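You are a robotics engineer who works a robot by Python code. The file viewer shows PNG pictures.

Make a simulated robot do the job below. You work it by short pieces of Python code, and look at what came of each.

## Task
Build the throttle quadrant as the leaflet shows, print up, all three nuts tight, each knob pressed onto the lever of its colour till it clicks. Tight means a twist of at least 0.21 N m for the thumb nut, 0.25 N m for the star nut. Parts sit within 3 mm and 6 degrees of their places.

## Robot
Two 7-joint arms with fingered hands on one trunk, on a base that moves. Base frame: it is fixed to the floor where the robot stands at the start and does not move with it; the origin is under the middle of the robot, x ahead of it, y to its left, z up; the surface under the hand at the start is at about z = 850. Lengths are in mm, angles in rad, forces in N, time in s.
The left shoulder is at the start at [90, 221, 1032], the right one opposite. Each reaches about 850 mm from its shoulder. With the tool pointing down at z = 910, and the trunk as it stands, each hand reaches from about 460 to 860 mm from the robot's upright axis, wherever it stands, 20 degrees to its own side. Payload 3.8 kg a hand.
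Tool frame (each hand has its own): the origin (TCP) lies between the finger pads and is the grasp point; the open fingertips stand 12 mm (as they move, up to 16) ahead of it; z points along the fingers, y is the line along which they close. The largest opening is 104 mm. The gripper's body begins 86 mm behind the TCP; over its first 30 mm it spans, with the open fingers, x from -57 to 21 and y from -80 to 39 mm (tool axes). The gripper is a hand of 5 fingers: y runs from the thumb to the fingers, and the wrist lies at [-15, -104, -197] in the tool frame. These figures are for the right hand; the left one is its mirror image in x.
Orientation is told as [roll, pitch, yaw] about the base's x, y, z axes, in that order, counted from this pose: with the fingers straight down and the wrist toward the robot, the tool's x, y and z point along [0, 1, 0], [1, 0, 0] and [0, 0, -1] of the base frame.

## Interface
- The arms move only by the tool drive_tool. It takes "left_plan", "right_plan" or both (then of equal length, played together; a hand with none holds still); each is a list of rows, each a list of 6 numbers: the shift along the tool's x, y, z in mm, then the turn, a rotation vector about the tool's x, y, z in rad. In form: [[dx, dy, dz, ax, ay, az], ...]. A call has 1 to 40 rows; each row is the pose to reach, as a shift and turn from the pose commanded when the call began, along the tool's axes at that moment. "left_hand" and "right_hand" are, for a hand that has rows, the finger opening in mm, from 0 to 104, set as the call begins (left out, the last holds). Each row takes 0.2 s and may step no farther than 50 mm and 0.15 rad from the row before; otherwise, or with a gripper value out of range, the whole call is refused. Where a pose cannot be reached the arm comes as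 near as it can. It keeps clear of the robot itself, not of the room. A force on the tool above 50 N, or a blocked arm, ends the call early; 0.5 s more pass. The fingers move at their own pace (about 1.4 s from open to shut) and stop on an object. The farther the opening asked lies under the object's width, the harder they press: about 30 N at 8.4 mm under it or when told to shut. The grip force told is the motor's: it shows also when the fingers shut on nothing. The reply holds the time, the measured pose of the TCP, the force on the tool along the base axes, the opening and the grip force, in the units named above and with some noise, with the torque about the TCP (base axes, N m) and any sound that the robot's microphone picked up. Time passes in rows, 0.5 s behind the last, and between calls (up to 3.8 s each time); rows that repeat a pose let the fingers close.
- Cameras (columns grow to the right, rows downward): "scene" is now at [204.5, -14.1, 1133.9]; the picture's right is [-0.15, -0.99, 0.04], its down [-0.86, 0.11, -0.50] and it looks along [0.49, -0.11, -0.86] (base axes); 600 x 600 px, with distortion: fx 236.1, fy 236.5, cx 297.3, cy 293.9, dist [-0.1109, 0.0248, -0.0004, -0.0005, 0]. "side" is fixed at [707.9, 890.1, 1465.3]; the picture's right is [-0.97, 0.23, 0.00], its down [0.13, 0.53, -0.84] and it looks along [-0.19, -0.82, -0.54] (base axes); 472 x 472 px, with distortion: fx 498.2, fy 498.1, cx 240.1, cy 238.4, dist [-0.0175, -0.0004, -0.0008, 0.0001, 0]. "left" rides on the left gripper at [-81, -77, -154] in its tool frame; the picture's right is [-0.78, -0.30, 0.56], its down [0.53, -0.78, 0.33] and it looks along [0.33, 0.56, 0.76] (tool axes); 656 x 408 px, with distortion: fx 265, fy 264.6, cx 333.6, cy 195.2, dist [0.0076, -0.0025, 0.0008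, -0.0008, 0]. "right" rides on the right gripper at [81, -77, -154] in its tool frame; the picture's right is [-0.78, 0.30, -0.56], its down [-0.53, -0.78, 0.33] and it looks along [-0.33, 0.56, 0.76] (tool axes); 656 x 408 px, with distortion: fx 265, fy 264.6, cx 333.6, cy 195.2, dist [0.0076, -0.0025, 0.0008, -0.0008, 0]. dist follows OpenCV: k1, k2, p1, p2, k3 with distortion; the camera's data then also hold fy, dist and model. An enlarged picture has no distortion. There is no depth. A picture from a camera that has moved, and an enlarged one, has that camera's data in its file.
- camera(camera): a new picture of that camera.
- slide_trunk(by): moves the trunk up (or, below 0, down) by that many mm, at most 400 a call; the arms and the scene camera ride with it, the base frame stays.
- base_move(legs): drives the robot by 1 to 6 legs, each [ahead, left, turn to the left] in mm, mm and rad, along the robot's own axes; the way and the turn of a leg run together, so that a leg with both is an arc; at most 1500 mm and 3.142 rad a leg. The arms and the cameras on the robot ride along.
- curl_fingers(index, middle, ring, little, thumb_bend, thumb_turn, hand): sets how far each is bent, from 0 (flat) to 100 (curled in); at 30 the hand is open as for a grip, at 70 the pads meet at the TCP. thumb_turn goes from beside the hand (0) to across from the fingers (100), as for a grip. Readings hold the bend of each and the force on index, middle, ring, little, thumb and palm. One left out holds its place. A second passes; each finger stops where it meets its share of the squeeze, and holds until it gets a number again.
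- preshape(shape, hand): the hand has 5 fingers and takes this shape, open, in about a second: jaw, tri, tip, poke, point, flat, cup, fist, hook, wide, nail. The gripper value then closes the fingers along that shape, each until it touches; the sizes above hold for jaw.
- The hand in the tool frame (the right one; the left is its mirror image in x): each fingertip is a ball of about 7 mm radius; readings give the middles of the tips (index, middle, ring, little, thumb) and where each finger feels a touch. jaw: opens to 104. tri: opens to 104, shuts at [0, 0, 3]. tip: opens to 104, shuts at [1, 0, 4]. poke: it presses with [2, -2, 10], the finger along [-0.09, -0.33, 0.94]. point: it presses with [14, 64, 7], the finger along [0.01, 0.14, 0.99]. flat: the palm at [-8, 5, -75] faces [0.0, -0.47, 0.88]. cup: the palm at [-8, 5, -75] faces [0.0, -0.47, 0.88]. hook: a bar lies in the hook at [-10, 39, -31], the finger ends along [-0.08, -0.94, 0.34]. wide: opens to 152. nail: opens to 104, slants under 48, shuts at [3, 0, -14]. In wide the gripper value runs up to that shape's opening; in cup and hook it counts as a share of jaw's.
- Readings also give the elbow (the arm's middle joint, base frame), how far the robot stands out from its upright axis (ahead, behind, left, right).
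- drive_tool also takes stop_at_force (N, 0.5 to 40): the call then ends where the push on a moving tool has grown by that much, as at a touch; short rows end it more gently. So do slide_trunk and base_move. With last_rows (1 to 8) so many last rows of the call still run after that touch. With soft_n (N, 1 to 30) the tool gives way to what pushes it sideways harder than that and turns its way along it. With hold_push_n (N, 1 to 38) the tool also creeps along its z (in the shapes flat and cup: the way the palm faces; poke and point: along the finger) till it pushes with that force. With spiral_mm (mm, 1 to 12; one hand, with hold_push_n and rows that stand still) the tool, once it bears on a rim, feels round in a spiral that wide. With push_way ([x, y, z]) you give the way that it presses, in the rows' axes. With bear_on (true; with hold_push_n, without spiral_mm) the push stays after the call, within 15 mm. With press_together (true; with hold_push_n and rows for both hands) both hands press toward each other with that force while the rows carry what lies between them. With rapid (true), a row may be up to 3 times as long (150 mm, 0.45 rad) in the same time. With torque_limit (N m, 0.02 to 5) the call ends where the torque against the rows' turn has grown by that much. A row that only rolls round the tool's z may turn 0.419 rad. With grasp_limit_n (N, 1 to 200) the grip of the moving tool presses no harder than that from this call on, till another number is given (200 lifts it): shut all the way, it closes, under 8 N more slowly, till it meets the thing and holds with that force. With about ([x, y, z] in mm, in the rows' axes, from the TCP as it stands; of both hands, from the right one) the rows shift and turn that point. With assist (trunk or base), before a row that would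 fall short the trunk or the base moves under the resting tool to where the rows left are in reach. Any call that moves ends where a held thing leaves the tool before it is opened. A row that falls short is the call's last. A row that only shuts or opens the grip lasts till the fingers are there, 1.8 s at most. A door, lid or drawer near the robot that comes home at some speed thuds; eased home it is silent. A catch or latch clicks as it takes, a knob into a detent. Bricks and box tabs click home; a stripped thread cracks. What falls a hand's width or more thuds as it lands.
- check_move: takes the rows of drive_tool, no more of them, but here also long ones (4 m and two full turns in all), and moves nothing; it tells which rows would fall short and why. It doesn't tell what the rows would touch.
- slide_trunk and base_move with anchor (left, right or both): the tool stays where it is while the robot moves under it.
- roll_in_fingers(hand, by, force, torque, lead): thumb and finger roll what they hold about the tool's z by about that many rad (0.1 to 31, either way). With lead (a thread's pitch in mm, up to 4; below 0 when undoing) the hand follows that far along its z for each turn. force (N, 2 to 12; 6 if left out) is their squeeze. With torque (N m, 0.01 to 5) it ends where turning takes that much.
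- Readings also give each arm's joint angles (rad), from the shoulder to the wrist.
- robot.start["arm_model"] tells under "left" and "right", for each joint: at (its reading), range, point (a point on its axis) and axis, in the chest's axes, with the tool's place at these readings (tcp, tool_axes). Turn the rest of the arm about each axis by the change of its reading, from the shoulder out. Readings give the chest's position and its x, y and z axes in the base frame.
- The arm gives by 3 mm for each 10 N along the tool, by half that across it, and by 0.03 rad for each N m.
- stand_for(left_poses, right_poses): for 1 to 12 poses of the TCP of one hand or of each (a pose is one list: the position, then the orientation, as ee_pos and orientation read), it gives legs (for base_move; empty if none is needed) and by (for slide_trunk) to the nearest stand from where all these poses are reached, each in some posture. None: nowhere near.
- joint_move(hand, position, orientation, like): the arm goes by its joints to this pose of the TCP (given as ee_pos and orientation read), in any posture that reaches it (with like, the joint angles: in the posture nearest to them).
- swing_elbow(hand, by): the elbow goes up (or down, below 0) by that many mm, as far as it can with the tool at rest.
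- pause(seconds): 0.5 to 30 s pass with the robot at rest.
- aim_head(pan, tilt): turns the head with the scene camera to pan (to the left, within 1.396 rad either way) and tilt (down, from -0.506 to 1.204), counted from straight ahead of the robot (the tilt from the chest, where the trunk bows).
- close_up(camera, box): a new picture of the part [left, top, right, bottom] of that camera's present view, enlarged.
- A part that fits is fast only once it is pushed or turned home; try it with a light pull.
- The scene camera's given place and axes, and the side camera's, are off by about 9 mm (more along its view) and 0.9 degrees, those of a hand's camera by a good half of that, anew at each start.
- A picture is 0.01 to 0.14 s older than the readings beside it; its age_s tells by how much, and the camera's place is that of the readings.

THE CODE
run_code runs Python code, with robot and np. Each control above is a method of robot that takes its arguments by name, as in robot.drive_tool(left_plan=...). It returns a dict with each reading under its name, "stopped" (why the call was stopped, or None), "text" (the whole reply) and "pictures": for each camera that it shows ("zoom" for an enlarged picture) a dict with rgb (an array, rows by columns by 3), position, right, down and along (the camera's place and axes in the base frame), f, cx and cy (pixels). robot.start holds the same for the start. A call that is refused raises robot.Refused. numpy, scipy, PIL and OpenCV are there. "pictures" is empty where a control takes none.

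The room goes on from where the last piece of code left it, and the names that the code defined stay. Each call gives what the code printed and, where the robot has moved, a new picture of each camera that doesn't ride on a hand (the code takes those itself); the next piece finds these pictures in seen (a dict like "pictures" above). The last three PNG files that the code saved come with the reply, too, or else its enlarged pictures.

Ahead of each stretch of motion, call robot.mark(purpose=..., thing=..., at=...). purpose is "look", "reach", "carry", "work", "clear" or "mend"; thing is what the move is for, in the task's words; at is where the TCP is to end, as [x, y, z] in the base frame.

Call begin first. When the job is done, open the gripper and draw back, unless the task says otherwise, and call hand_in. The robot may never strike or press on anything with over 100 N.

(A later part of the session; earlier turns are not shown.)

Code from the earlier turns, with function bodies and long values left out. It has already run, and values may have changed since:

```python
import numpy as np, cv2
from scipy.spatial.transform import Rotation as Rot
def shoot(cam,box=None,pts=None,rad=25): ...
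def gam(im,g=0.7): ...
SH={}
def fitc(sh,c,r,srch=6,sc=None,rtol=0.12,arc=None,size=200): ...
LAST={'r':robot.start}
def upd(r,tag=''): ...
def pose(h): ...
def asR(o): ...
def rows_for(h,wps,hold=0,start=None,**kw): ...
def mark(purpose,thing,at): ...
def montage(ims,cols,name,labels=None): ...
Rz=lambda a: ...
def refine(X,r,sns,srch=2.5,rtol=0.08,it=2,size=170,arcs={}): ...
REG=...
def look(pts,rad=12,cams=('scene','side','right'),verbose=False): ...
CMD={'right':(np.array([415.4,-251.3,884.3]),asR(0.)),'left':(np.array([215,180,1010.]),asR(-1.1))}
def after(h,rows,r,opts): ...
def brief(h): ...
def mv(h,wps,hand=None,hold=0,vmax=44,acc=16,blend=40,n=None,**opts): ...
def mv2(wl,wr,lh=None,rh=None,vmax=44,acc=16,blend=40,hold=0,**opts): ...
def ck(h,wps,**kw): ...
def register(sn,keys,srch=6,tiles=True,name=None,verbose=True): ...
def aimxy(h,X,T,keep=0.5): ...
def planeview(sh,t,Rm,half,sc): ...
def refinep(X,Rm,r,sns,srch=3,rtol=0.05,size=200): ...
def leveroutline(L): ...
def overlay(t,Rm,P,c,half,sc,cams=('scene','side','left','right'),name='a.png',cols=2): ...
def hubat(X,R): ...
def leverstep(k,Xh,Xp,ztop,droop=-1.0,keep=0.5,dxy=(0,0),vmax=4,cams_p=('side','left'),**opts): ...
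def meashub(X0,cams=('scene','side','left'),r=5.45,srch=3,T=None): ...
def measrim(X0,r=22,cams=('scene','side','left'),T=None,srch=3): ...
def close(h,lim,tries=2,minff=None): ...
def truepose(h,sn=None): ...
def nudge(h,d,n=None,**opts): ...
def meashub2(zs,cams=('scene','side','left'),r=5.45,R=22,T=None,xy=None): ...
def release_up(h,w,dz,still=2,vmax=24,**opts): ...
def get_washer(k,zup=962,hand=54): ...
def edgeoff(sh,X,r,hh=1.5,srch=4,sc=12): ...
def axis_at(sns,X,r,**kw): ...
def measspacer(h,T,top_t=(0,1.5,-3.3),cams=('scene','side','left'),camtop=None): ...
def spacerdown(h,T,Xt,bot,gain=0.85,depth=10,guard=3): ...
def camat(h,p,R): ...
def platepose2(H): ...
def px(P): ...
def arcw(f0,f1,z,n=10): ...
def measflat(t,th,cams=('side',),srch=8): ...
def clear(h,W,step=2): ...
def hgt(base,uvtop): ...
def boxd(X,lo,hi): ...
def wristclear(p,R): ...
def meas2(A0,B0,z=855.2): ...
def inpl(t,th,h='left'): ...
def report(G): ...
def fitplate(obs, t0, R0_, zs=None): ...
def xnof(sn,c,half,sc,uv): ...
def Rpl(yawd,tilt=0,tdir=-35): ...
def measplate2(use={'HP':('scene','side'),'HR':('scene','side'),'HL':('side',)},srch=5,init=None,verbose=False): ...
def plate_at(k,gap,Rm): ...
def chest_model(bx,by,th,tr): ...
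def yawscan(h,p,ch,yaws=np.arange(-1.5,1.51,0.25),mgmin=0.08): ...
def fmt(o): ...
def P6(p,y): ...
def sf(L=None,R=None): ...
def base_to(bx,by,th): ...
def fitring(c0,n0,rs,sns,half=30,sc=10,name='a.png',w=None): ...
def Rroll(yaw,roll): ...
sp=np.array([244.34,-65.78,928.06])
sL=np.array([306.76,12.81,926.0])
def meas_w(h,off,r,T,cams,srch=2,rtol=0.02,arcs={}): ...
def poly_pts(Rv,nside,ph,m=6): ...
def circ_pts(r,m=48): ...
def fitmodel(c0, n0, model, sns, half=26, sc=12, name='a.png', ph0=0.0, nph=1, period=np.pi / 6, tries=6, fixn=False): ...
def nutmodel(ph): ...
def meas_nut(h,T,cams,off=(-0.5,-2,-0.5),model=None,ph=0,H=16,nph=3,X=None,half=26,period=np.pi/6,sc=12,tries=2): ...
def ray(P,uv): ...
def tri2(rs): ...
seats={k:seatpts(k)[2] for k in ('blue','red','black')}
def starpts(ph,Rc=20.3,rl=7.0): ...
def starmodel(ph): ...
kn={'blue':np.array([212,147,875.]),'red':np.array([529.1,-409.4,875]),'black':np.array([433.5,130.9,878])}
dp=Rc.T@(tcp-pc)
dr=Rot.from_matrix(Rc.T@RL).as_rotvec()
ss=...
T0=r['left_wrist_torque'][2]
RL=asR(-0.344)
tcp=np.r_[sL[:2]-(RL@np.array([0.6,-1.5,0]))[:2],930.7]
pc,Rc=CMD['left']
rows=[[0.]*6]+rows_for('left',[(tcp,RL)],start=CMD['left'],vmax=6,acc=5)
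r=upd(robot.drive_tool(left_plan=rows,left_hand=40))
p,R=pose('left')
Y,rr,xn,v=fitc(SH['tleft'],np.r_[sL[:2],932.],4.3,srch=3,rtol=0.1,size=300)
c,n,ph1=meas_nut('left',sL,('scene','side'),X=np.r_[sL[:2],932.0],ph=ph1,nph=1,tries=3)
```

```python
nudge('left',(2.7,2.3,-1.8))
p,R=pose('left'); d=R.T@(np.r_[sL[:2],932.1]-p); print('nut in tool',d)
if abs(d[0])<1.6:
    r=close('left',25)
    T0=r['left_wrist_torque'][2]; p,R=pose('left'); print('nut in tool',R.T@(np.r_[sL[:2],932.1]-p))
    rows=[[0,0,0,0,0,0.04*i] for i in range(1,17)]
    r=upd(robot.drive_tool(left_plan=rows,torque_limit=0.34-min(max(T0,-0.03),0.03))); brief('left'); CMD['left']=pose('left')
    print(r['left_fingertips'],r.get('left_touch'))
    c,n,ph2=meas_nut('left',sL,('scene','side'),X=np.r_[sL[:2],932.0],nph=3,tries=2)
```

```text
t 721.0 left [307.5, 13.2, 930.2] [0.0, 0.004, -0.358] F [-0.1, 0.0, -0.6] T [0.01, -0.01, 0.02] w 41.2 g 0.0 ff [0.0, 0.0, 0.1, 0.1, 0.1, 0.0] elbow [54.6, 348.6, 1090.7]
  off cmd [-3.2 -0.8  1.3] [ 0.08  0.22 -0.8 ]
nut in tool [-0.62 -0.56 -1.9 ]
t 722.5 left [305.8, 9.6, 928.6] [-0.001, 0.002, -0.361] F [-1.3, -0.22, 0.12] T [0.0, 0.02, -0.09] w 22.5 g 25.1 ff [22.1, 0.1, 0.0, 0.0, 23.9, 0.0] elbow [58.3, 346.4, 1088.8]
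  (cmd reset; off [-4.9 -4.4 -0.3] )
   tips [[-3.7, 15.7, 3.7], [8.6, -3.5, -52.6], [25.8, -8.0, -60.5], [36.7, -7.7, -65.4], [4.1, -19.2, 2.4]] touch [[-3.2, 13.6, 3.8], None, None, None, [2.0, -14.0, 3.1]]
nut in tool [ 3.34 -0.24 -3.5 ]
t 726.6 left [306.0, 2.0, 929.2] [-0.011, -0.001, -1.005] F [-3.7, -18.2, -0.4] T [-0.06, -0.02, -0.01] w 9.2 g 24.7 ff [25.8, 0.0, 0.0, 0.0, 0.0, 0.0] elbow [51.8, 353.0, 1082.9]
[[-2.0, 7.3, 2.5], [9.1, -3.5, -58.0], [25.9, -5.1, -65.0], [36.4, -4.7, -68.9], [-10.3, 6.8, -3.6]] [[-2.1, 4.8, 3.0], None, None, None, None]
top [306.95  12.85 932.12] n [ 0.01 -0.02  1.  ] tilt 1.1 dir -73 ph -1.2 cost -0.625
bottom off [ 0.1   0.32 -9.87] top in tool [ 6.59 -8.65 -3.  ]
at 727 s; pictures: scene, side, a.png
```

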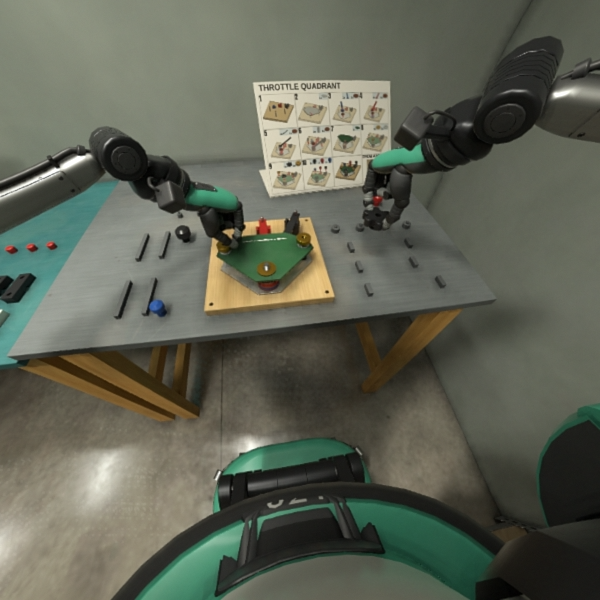

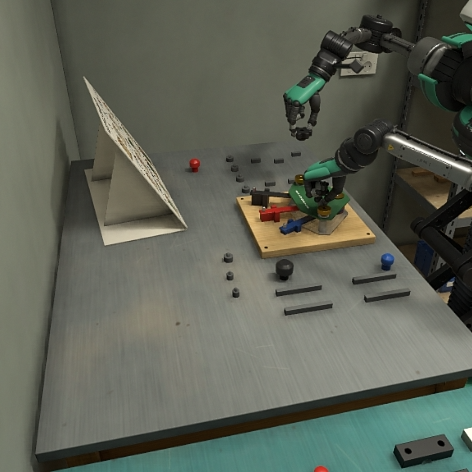

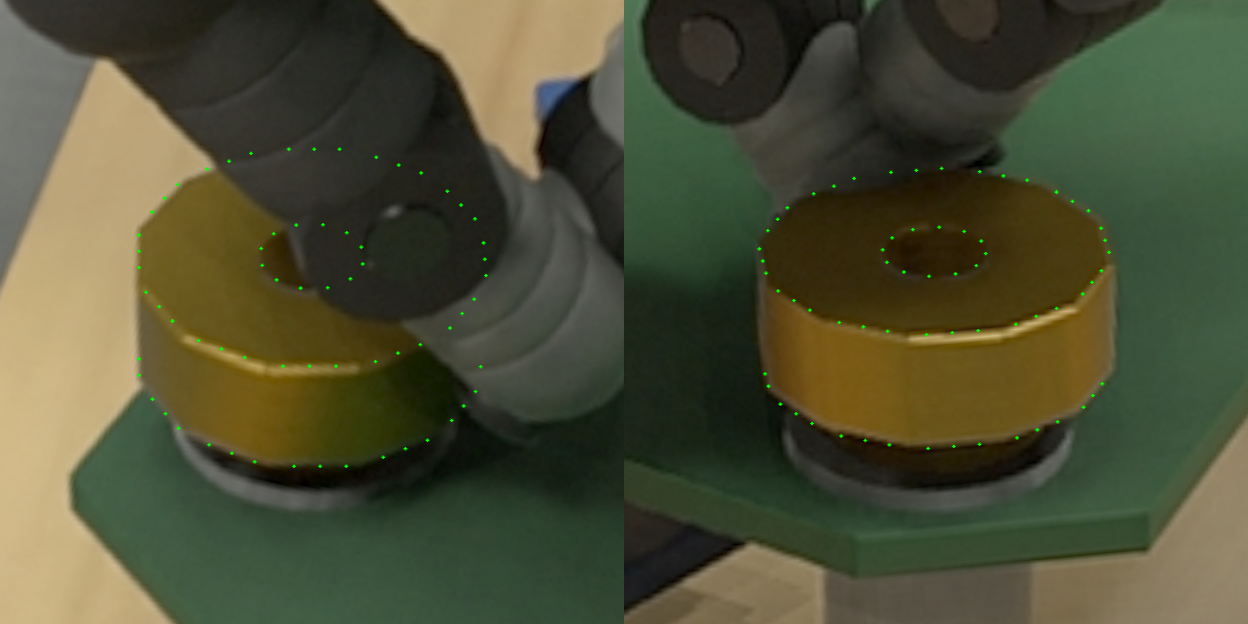

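```python
mark('mend','thumb nut',[306.8,12.8,931])
pc,Rc=CMD['left']
rows=[[-0.5,2,0,0,0,0],[-1,3.5,0,0,0,0],[-1,4,-3,0,0,0],[-1,4,-10,0,0,0],[-1,3,-18,0,0,0],[0,1,-24,0,0,0]]
r=upd(robot.drive_tool(left_plan=rows,left_hand=15,grasp_limit_n=6)); brief('left'); after('left',rows,r,{})
print(r['left_fingertips'])
c,n,ph2=meas_nut('left',sL,('scene','side'),X=np.r_[sL[:2],932.0],ph=ph2,nph=1,tries=3)
```

```text
t 728.3 left [308.8, 11.9, 954.3] [-0.006, 0.001, -0.996] F [0.1, -1.1, 0.8] T [-0.03, -0.04, 0.01] w 13.8 g 0.0 ff [0.0, 0.1, 0.0, 0.1, 0.2, 0.1] elbow [56.1, 352.6, 1091.7]
  (cmd reset; off [ 2.1 10.6  1.1] )
[[-0.3, 14.0, 4.2], [8.4, -3.6, -46.9], [24.5, -7.4, -55.5], [36.9, -8.1, -61.9], [1.1, -15.9, 3.3]]
top [306.85  12.7  932.06] n [ 0.01 -0.02  1.  ] tilt 1.6 dir -59 ph -0.5 cost -0.737
bottom off [-0.14  0.27 -9.93] top in tool [-1.06 -1.71 22.24]
at 728 s; pictures: scene, side, a.png
```

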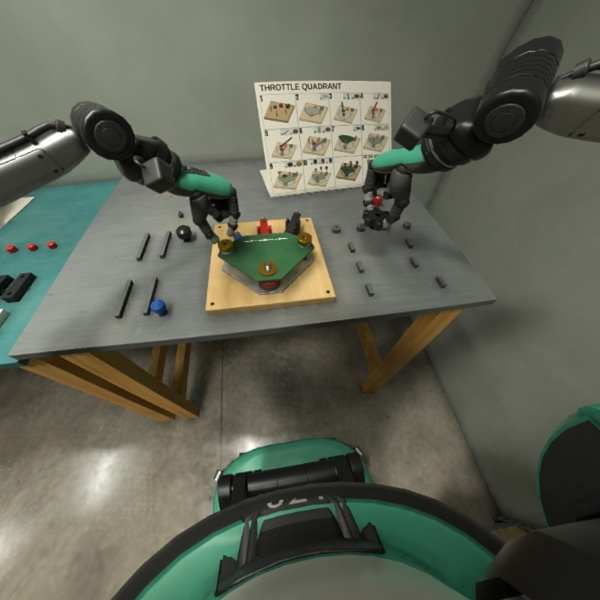

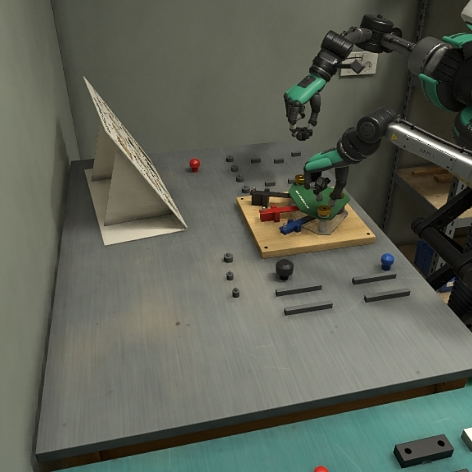

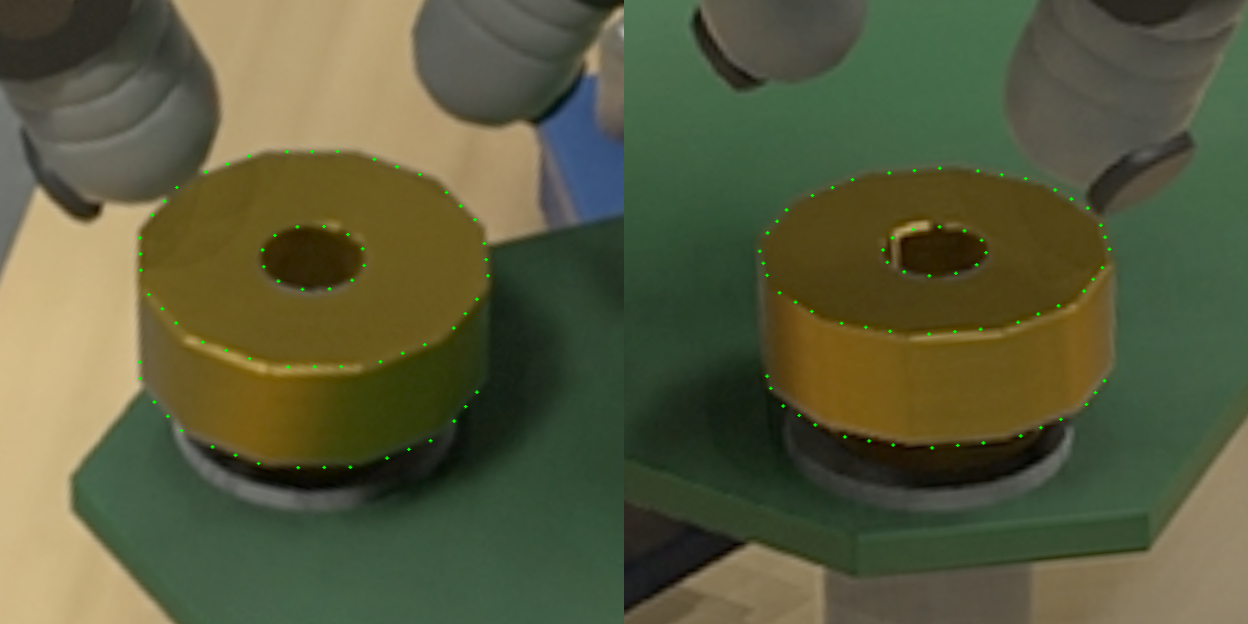

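```python
r=upd(robot.preshape(shape='tri',hand='left')); brief('left')
RL=asR(-0.27)
tcp=np.r_[sL[:2]-(RL@np.array([0.3,-0.3,0]))[:2],930.8]
mv('left',[(np.r_[tcp[:2],946],asR(-0.35)),(tcp,RL)],hand=46,vmax=10,acc=6,blend=5)
p,R=pose('left'); print('nut in tool',R.T@(np.r_[sL[:2],932.1]-p), LAST['r']['left_fingertips'])
look([np.r_[sL[:2],932.]],40,('side','scene')); SH['tleft']=shoot('left',pts=[np.r_[sL[:2],932.]],rad=40)
Y,rr,xn,v=fitc(SH['tleft'],np.r_[sL[:2],932.],4.3,srch=4,rtol=0.1,size=300); print('by hand cam',R.T@(Y-p),rr)
montage([gam(SH['t'+c_].facing(np.r_[sL[:2],928.],40,5)[0]) for c_ in('scene','side','left')],3,'a.png')
```

```text
t 729.2 left [309.2, 12.1, 954.3] [-0.006, 0.001, -0.996] F [-0.4, -0.1, 0.2] T [0.0, 0.01, -0.02] w 100.5 g 0.0 ff [0.0, 0.1, 0.1, 0.1, 0.0, 0.0] elbow [56.1, 352.6, 1091.7]
t 734.6 left [306.8, 12.3, 929.1] [0.005, 0.0, -0.273] F [-0.1, 0.1, 1.1] T [0.0, -0.01, -0.02] w 45.8 g 0.0 ff [0.1, 0.1, 0.0, 0.0, 0.1, 0.0] elbow [59.7, 346.7, 1092.6]
  off cmd [-0.2 -0.1 -1.7] [ 0.28 -0.08 -0.17]
nut in tool [ 0.5  -0.18 -3.  ] [[-7.8, 29.2, 4.0], [9.6, 29.7, 4.4], [24.5, -7.4, -55.5], [35.8, -8.1, -60.7], [-0.2, -31.9, 2.4]]
by hand cam [-0.4  -1.12 -2.9 ] 4.315833333333333
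at 735 s; pictures: scene, side, a.png
```

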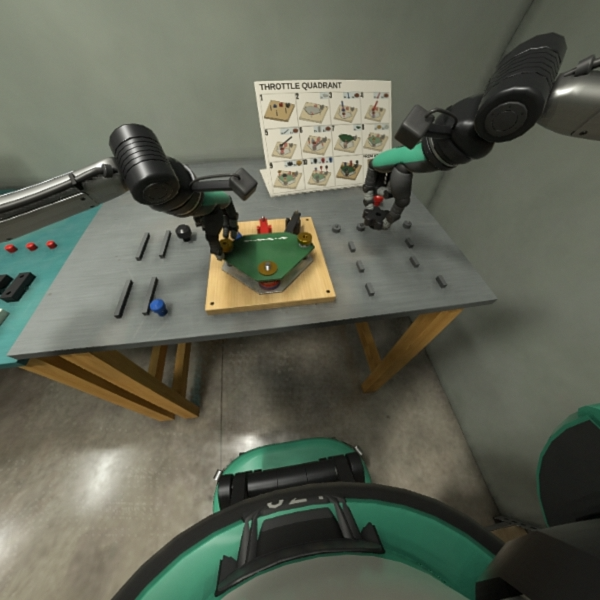

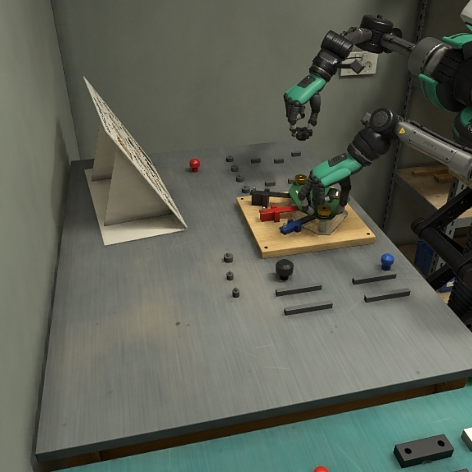

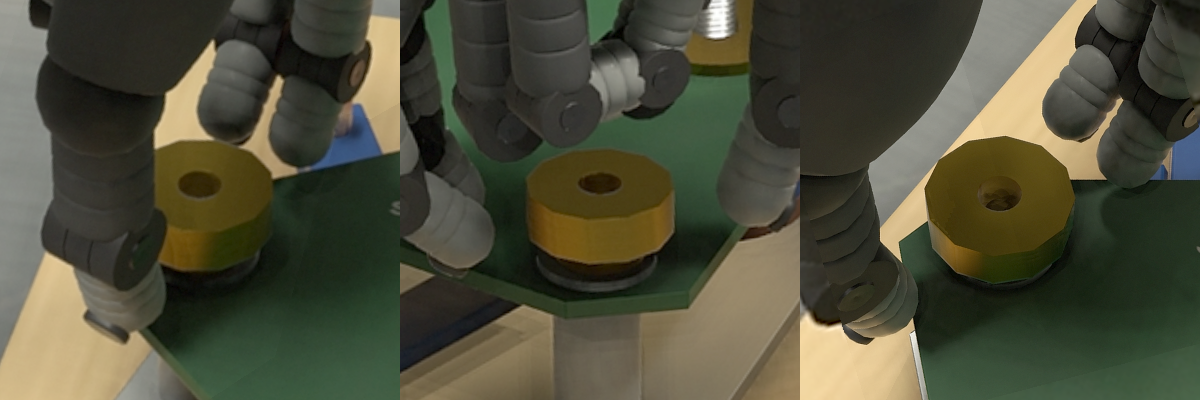

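```python
r=close('left',20)
p,R=pose('left'); print('nut in tool',R.T@(np.r_[sL[:2],932.1]-p))
```

```text
t 736.1 left [306.7, 12.1, 929.8] [0.005, 0.0, -0.275] F [0.16, -0.14, 0.21] T [-0.05, 0.01, 0.01] w 24.1 g 12.8 ff [2.5, 4.3, 0.0, 0.0, 6.9, 0.0] elbow [59.7, 346.7, 1092.6]
  off cmd [-0.3 -0.3 -1. ] [ 0.28 -0.08 -0.29]
   tips [[-8.7, 16.7, 4.3], [7.7, 16.6, 4.0], [25.4, -6.1, -55.7], [36.9, -8.2, -62.9], [0.5, -20.4, 3.1]] touch [[-5.9, 12.3, 3.8], [7.0, 12.9, 2.9], None, None, [1.0, -15.7, 3.1]]
t 736.8 left [306.3, 12.0, 929.9] [0.005, 0.0, -0.273] F [-0.25, -0.44, 0.13] T [0.0, -0.03, 0.02] w 22.5 g 14.1 ff [5.5, 6.7, 0.1, 0.0, 12.6, 0.0] elbow [59.7, 346.7, 1092.6]
   tips [[-9.7, 16.5, 3.3], [9.0, 16.9, 4.2], [24.8, -7.4, -61.8], [35.7, -7.6, -67.8], [-1.1, -19.7, 3.0]] touch [[-7.1, 11.9, 3.2], [6.7, 13.0, 4.4], None, None, [0.6, -14.0, 2.9]]
nut in tool [ 0.92  0.22 -2.2 ]
at 737 s; pictures: scene, side
```

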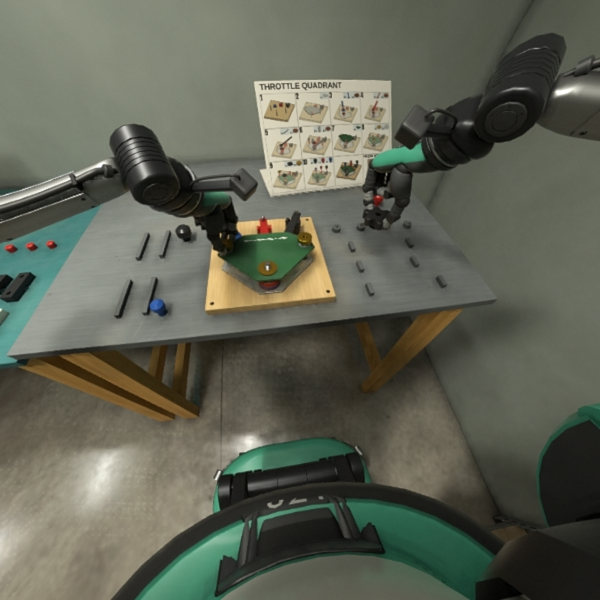

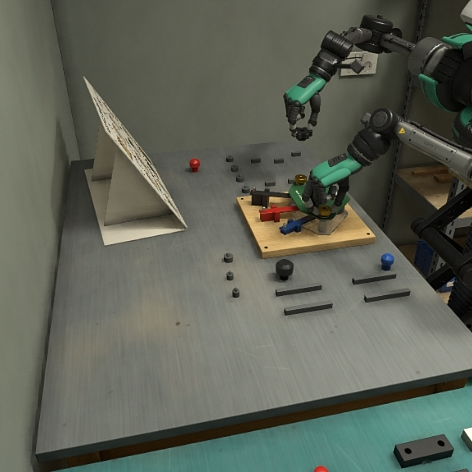

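```python
mark('work','thumb nut',[306.5,12.3,930])
rows=[[0.]*6]*3+[[0,0,0,0,0,0.04*i] for i in range(1,14)]
r=upd(robot.drive_tool(left_plan=rows,left_hand=0,grasp_limit_n=28,torque_limit=0.33)); brief('left'); CMD['left']=pose('left')
print(r['left_fingertips'],r.get('left_touch'))
c,n,ph3=meas_nut('left',sL,('scene','side'),X=np.r_[sL[:2],932.0],nph=3,tries=2)
```

```text
t 741.7 left [311.5, 15.3, 929.5] [0.013, -0.001, -0.78] F [5.7, 6.9, 0.9] T [0.01, -0.01, 0.27] w 16.8 g 28.2 ff [17.5, 10.7, 0.0, 0.0, 26.6, 0.1] elbow [49.0, 363.2, 1092.2]
[[-9.1, 18.5, 4.1], [9.4, 11.7, 2.6], [25.3, -5.2, -65.5], [36.8, -5.2, -70.7], [-1.1, -19.7, 3.0]] [[-8.8, 14.2, 4.1], [5.8, 9.5, 2.8], None, None, [-1.0, -13.4, 2.5]]
top [306.89  12.79 932.02] n [ 0.01 -0.03  1.  ] tilt 1.6 dir -63 ph -0.7 cost -0.586
bottom off [-0.08  0.39 -9.98] top in tool [-4.99 -1.52 -2.58]
at 742 s; pictures: scene, side, a.png
```

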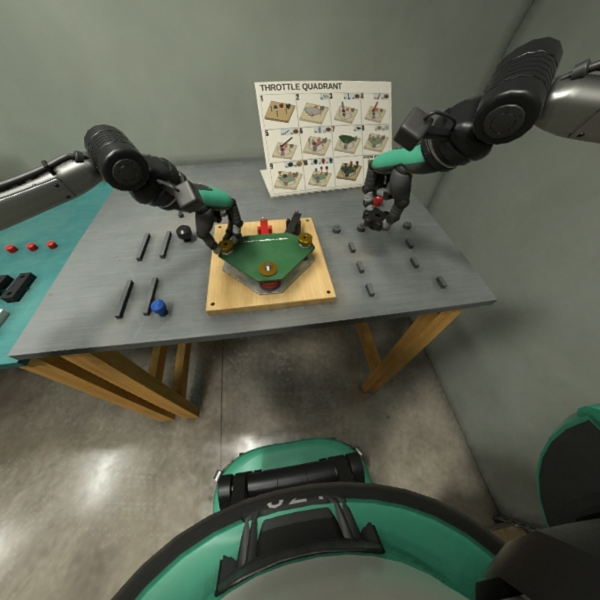

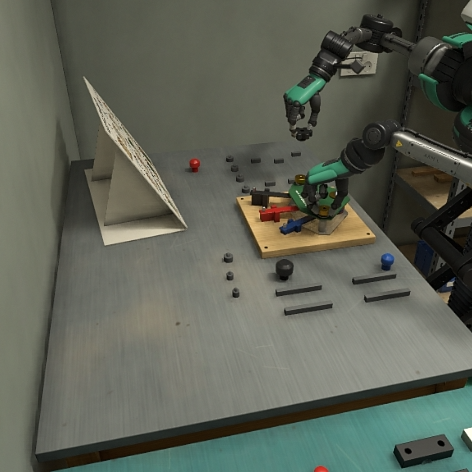

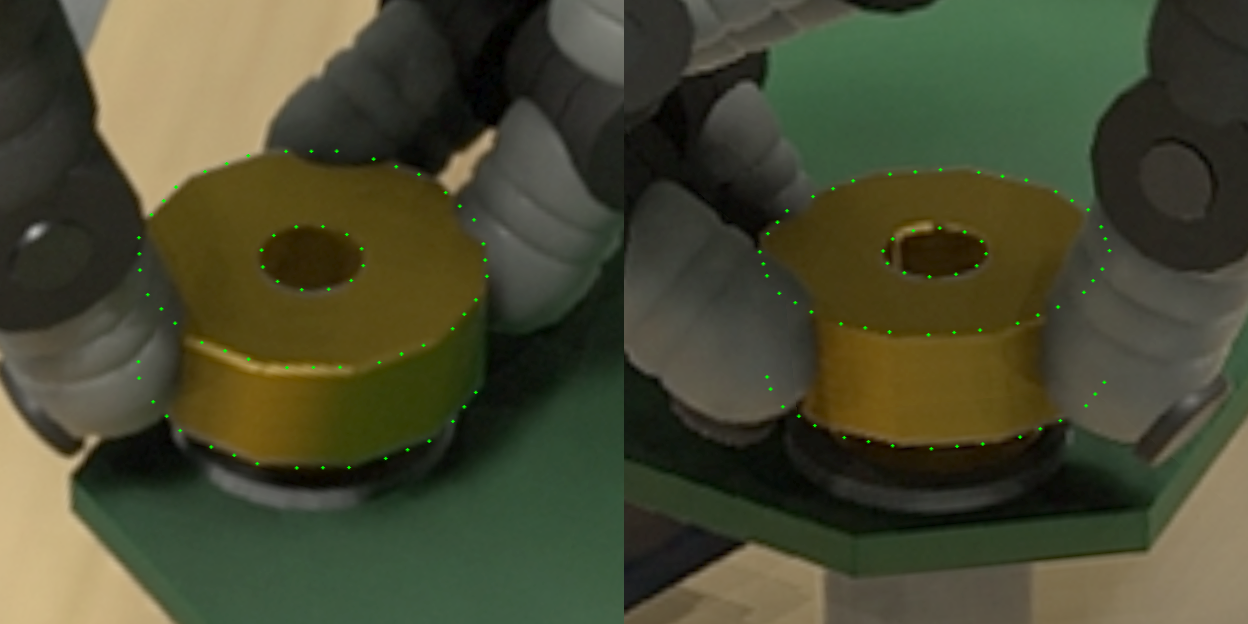

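```python
r_=robot.camera(camera='left'); print(r_['text'][:300]); print(list(r_.keys()))
r_=robot.check_move(left_plan=[[0,0,-1,0,0,0]]); print(list(r_.keys()))
```

```text
taken
['stopped', 'text', 'taken', 'pictures']
['stopped', 'text', 'every row is in reach', 'left fingertips at the last pose, as now bent (base frame)', 'pictures']
at 742 s; pictures: scene, side
```

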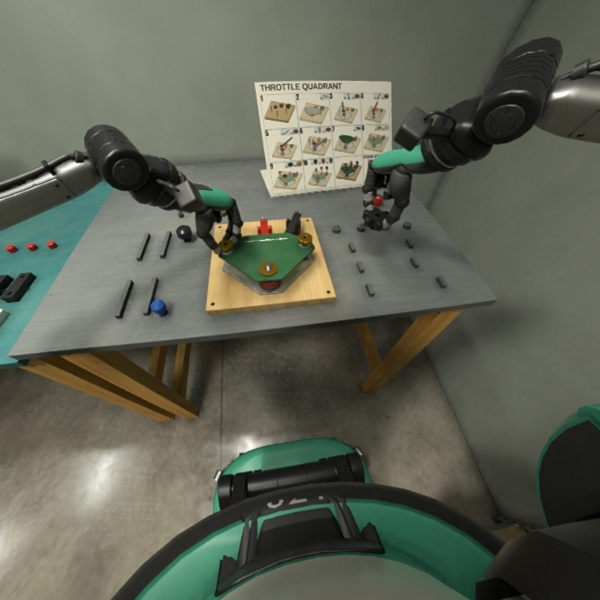

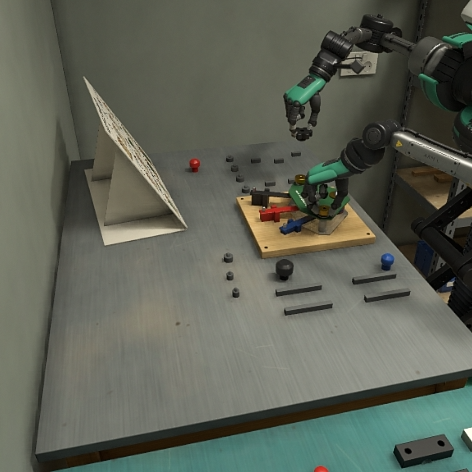

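```python
SH['sk']=shoot('side',pts=list(kn.values())+list(seats.values()),rad=30)
SH['nk']=shoot('scene',pts=list(kn.values())+list(seats.values()),rad=30); register('nk',['FR','NL','NR','studP','FL'])
ims=[]
for sn in ('sk','nk'):
    for k,c_ in kn.items():
        c2=np.r_[c_[:2],870]; im,topx,_=SH[sn].facing(c2,28,8); im=gam(im).copy()
        for z in range(850,896,5):
            u=topx(np.array([[c2[0],c2[1],z+1.2]]))[0]; cv2.circle(im,(int(u[0]),int(u[1])),2,(0,255,0) if z%10==0 else (255,255,0),-1)
        ims.append(im)
montage(ims,3,'a.png')
```

```text
nk err [ 0.32  0.18 -0.17] [ 0.04 -0.   -0.  ] {'FR': (0.5, 0.0), 'NL': (0.3, 0.0), 'NR': (0.4, 0.1), 'studP': (0.3, 0.1), 'FL': (0.3, 0.0)}
at 742 s; pictures: a.png
```

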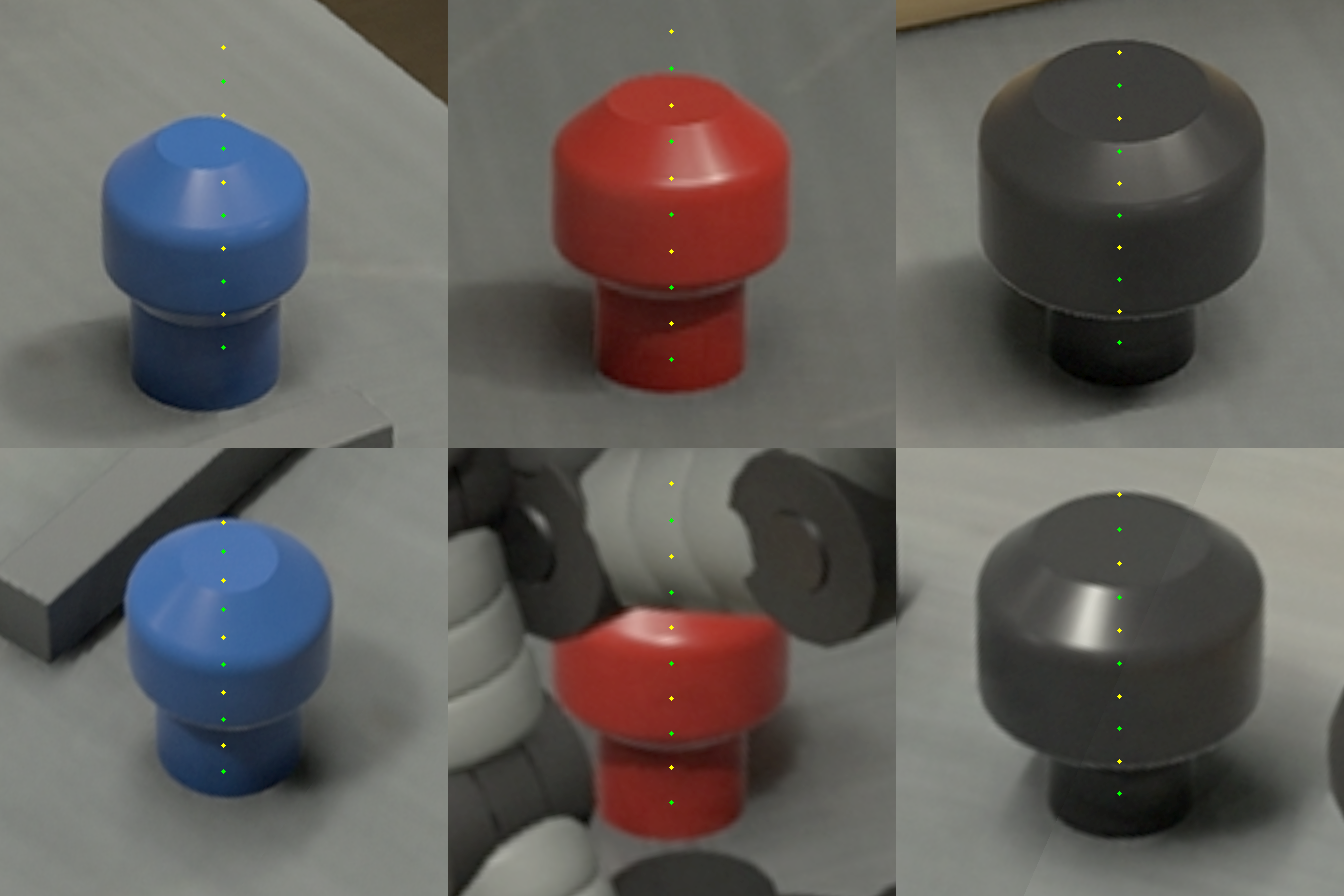

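```python
KT={}; allims=[]
for k,X0,r0,sns in [('blue',[213.5,145.5,884],6.0,['F2','sk','nk']),('red',[529.1,-409.4,886.9],7.9,['F2','sk']),('black',[433.5,130.9,890.5],10.9,['F2','sk','nk'])]:
    X,e,ims,ob=refine(np.array(X0,float),r0,sns,srch=3,rtol=0.06,size=200); KT[k]=X; print(k,X,e); allims+=ims+[np.zeros_like(ims[0])]*(3-len(ims))
montage(allims,3,'a.png')
ims=[]
for sn in ('F2','sk','nk'):
    for k,c_ in seats.items():
        im,topx,_=SH[sn].facing(c_-[0,0,5],14,12); im=gam(im).copy()
        for z,rr in ((0,2),(-2,4),(-12,4)):
            a=np.linspace(0,2*np.pi,16,endpoint=False)
            for u in topx(c_+np.c_[rr*np.cos(a),rr*np.sin(a),np.full(16,z)]): cv2.circle(im,(int(u[0]*16),int(u[1]*16)),16,(0,255,0),-1,cv2.LINE_AA,4)
        ims.append(im)
montage(ims,3,'b.png')
```

```text
blue [216.67 147.45 884.11] [0.38 0.98 0.85]
red [ 529.34 -409.71  886.85] [0.05 0.05]
black [433.15 130.55 890.06] [0.03 0.05 0.02]
at 742 s; pictures: a.png, b.png
```

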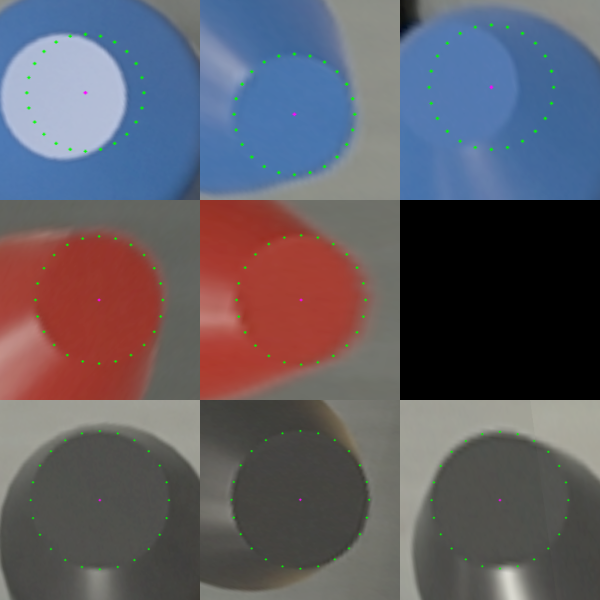

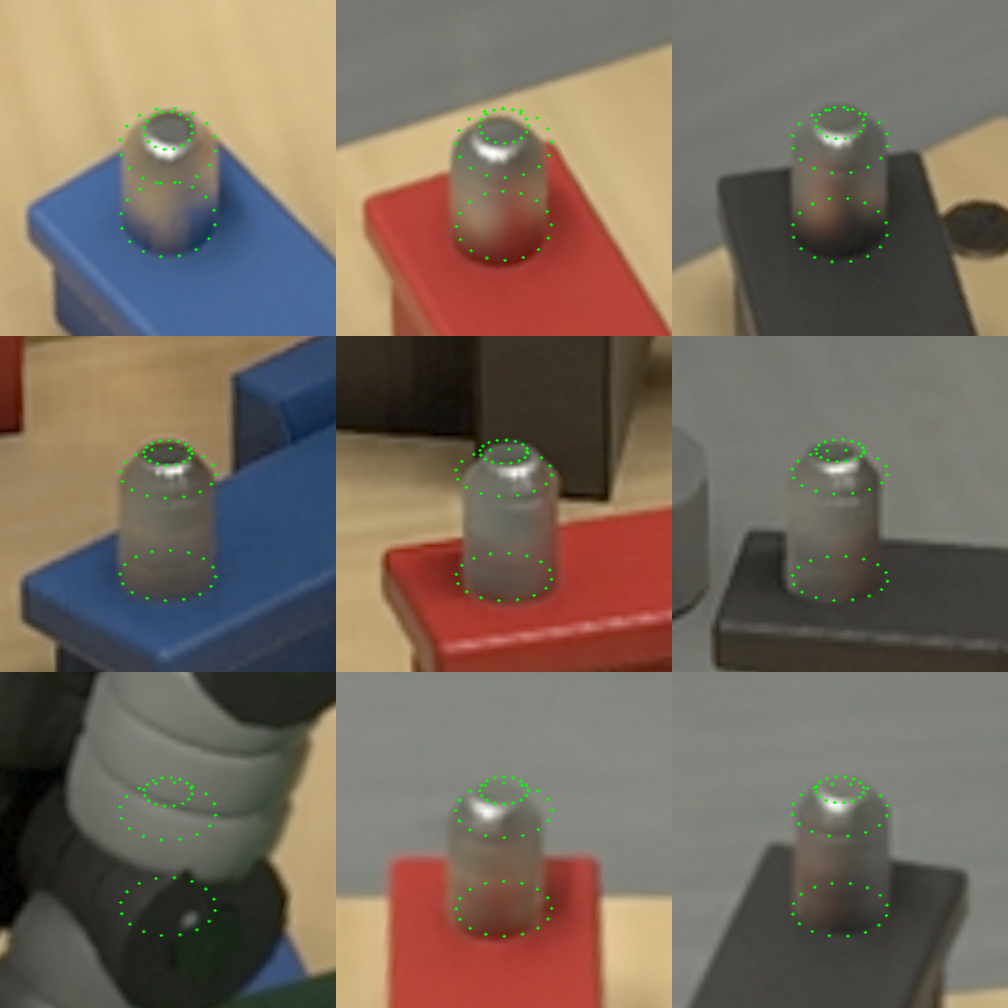

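```python
X,e,ims,ob=refine(np.array([214.5,147.3,882.5]),6.0,['F2','sk','nk'],srch=1.5,rtol=0.06,size=200); KT['blue']=X; print(X,e); montage(ims,3,'a.png')
PIN={'blue':seats['blue']+[0.05,-0.05,0],'red':seats['red']+[-0.45,0.55,0],'black':seats['black']+[0.45,-0.15,0]}
ch=chest_model(*LAST['r']['robot x, y, heading'],75); ys=np.arange(-2,2.01,0.25)
for h,nm,p_ in [('right','pivot',[244,-66,938]),('left','blueknob',[214.5,147.3,874]),('left','bluepin',PIN['blue']+[0,0,12]),('left','blackknob',[433,131,880]),('left','blackpin',PIN['black']+[0,0,12]),('right','redknob',[529,-409,876]),('right','redpin',PIN['red']+[0,0,12])]:
    print('   ',h,nm,fmt(yawscan(h,p_,ch,ys)))
pcL,RcL=CMD['left']; RB=asR(-0.9)
WL=[(pcL+[0,0,32],RcL,0.6),(np.r_[KT['blue'][:2]+[10,-15],945],RB),(np.r_[KT['blue'][:2],915],RB)]
clear('left',WL,2); _=ck('left',WL)
RS=asR(0.4)
WR=[(np.r_[sp[:2]+[2,-15],985],RS),(np.r_[sp[:2],953],RS,0.6)]
clear('right',WR,2); _=ck('right',WR)
```

```text
[216.33 149.3  884.84] [0.2  0.1  0.21]
    right pivot -1.50..2.00(0.70)
    left blueknob -2.00..1.50(0.58)
    left bluepin -2.00..1.50(0.87)
    left blackknob -1.50..1.75(0.91)
    left blackpin -1.50..0.50(0.53)
    right redknob -1.00..0.25(0.76)
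    right redpin -1.25..1.50(0.79)
0 tcp [312.  15. 937.] wrist [ 246.   97. 1134.] cam [ 198.   11. 1089.] err 0.0 mg 0.63 elbow [  49.  359. 1094.]
2 tcp [292.  43. 958.] wrist [ 229.  127. 1155.] cam [ 179.   42. 1111.] err 0.0 mg 0.55 elbow [  26.  381. 1099.]
4 tcp [244. 109. 948.] wrist [ 189.  199. 1145.] cam [ 132.  116. 1102.] err 0.0 mg 0.39 elbow [ -46.  426. 1102.]
6 tcp [218. 146. 921.] wrist [ 165.  237. 1118.] cam [ 107.  156. 1075.] err 0.0 mg 0.32 elbow [ -92.  442. 1106.]
7 tcp [216. 149. 915.] wrist [ 163.  240. 1112.] cam [ 105.  159. 1069.] err 0.0 mg 0.32 elbow [ -96.  443. 1106.]
[ 1.36  1.43 -1.2   2.19  1.63 -0.96 -0.18]
8 rows: every row is in reach
0 tcp [ 265. -258. 1000.] wrist [ 170. -304. 1197.] cam [ 166. -204. 1154.] err 0.0 mg 0.33 elbow [ -47. -550. 1167.]
2 tcp [ 258. -197.  995.] wrist [ 165. -245. 1192.] cam [ 158. -146. 1149.] err 0.0 mg 0.32 elbow [  -5. -527. 1171.]
4 tcp [ 249. -111.  988.] wrist [ 159. -164. 1185.] cam [ 148.  -65. 1142.] err 0.0 mg 0.36 elbow [  54. -476. 1176.]
6 tcp [245. -69. 960.] wrist [ 155. -123. 1157.] cam [ 142.  -24. 1114.] err 0.0 mg 0.40 elbow [  80. -444. 1162.]
7 tcp [244. -66. 953.] wrist [ 154. -120. 1150.] cam [ 142.  -21. 1107.] err 0.0 mg 0.40 elbow [  83. -442. 1155.]
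[ 1.88  0.67 -1.62  2.12  1.1  -1.24  1.15]
8 rows: every row is in reach
at 742 s; pictures: scene, side, a.png
```

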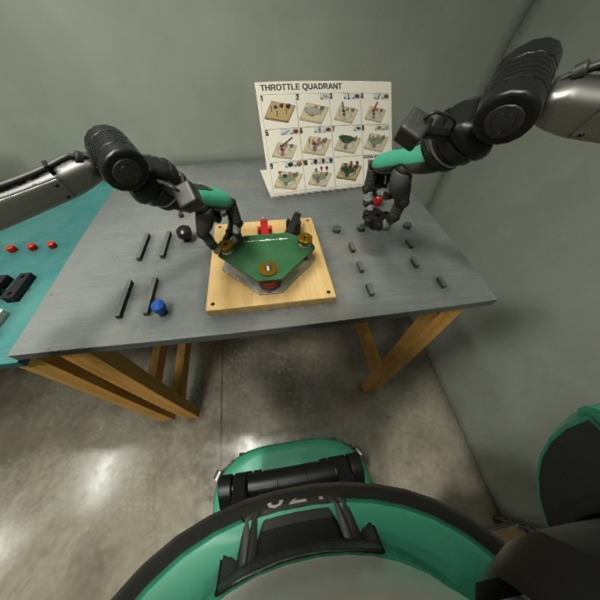

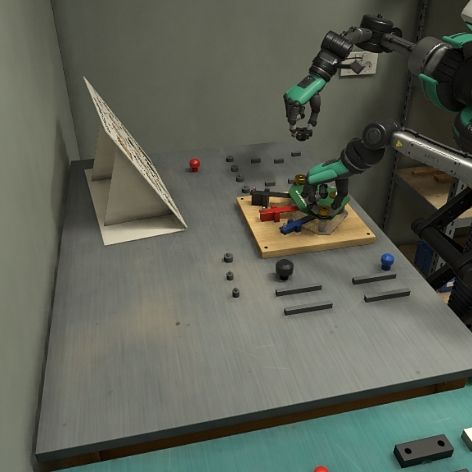

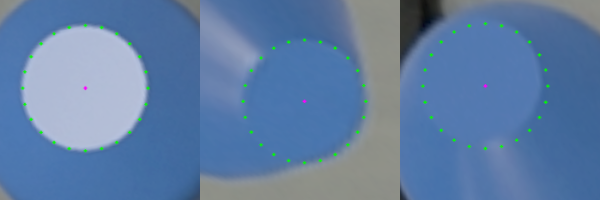

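```python
mark('clear','thumb nut',pcL+[0,0,32])
release_up('left',48,30,still=3)
pcL,RcL=CMD['left']
WL=[(np.r_[KT['blue'][:2]+[10,-15],950],RB),(np.r_[KT['blue'][:2],912],RB)]
tcpS=np.r_[sp[:2]-(RS@np.array([0.5,-1.8,0]))[:2],953]
WR=[(np.r_[tcpS[:2]+[2,-15],985],RS),(tcpS,RS,0.6)]
mark('carry','star nut',tcpS)
mv2(WL,WR,lh=44,vmax=36,acc=10)
REG['scene']=['FR','NL','NR','FL']; REG['right']=['FL','NL','NR','FR']
c,n,ph=meas_nut('right',sp,('scene','side','right'),off=(0.5,-1.8,-4),model=starmodel,ph=0.4+np.pi/6,H=24,nph=1,tries=4,half=38,period=np.pi/3,sc=8); print('top off',c-sp)
```

```text
t 745.3 left [308.0, 12.0, 959.4] [0.002, 0.001, -0.789] F [0.0, -0.3, -0.3] T [-0.01, -0.03, -0.01] w 48.6 g 0.0 ff [0.0, 0.0, 0.1, 0.0, 0.0, 0.0] elbow [51.7, 353.8, 1103.5]
  off cmd [-3.5 -3.3 -0.1] [-0.37  0.53 -0.52]
t 748.4 left [212.9, 147.3, 912.7] [-0.009, 0.0, -0.907] F [0.1, 0.1, 0.1] T [-0.01, -0.02, 0.01] w 44.3 g 0.0 ff [0.1, 0.1, 0.1, 0.0, 0.0, 0.1] elbow [-97.6, 440.9, 1109.8]
  off cmd [-3.4 -2.   0.7] [-0.32  0.41 -0.4 ]
t 748.4 right [248.9, -66.4, 951.3] [0.004, 0.0, 0.393] F [-0.6, -0.2, -0.2] T [-0.02, 0.01, -0.01] w 29.7 g 4.4 ff [8.1, 0.1, 0.1, 0.1, 7.6, 0.0] elbow [75.6, -436.8, 1200.3]
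  off cmd [ 2.7 -0.9 -1.7] [ 0.21  0.09 -0.4 ]
tright err [-0.01  0.79 -1.38] [ 0.09  0.09 -0.36] {'FL': (1.4, 1.7), 'NL': (1.5, 0.1), 'FR': (3.6, 2.2)}
top [246.55 -65.65 954.87] n [-0.01  0.04  1.  ] tilt 2.0 dir 99 ph 53.1 cost -0.797
bottom off [ 2.34 -0.7   2.83] top in tool [ 1.61 -1.89 -3.57]
top off [ 2.21  0.13 26.81]
at 748 s; pictures: scene, side, a.png
```

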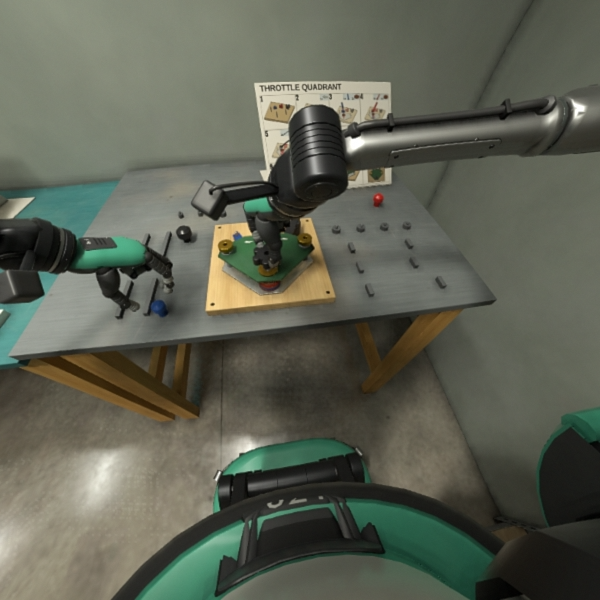

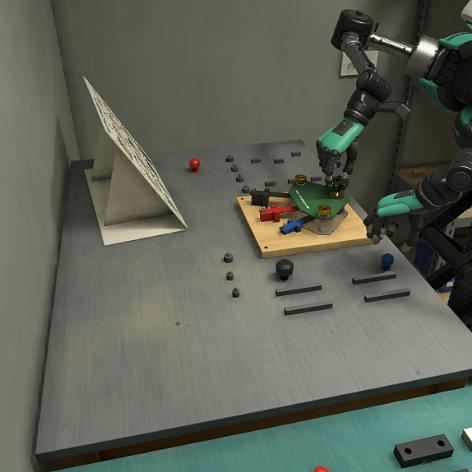

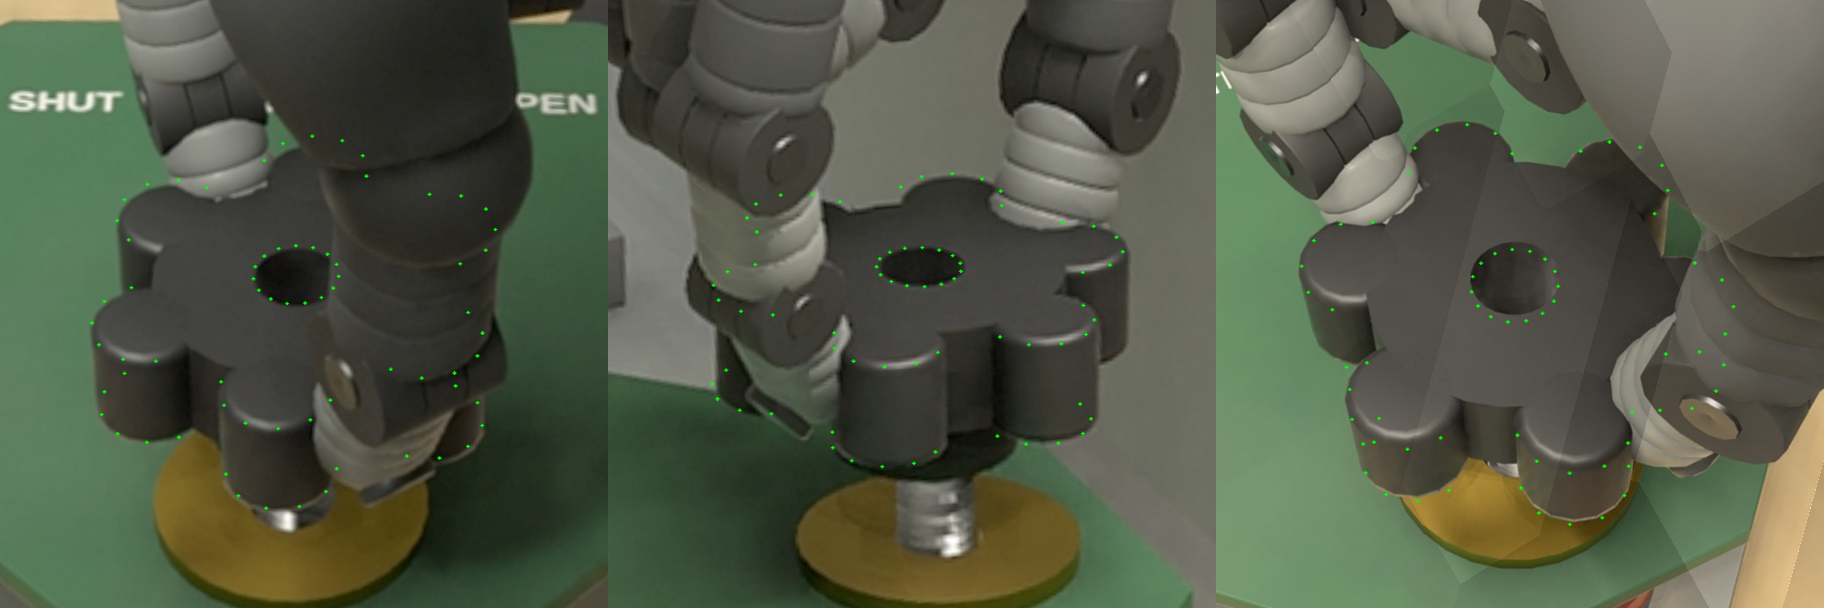

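```python
CMD['left']=pose('left')
c,n,ph=fitmodel(c,[0,0,1],starmodel,['tscene','tside'],ph0=ph,nph=1,tries=5,half=38,sc=8); print('top off',c-sp,'bottom off',c-24*n-sp)
B=c-14*n
pc,Rc=CMD['right']; xy=aimxy('right',B,sp,keep=0.85)
mv('right',[(np.r_[xy,pc[2]-1.0],Rc)],vmax=2.5,acc=3)
c,n,ph=meas_nut('right',sp,('scene','side'),off=(1.6,-1.9,-3.6),model=starmodel,ph=ph,H=24,nph=1,tries=5,half=38,period=np.pi/3,sc=8); print('top off',c-sp)
```

```text
top [245.92 -65.92 954.64] n [0.   0.01 1.  ] tilt 0.7 dir 83 ph 51.7 cost -0.625
top off [ 1.58 -0.14 26.58] bottom off [ 1.55 -0.43  2.58]
t 749.1 right [247.4, -65.5, 950.7] [0.006, 0.0, 0.393] F [0.2, -0.6, 0.2] T [-0.01, 0.0, -0.01] w 29.7 g 4.2 ff [8.2, 0.0, 0.1, 0.0, 7.6, 0.0] elbow [75.6, -436.8, 1200.3]
  off cmd [ 2.4 -0.1 -1.3] [ 0.32  0.13 -0.4 ]
top [245.15 -66.02 954.27] n [ 0. -0.  1.] tilt 0.2 dir -3 ph 51.5 cost -0.623
bottom off [ 0.71 -0.23  2.21] top in tool [ 0.4  -2.28 -3.57]
top off [ 0.81 -0.24 26.21]
at 749 s; pictures: scene, side, a.png
```

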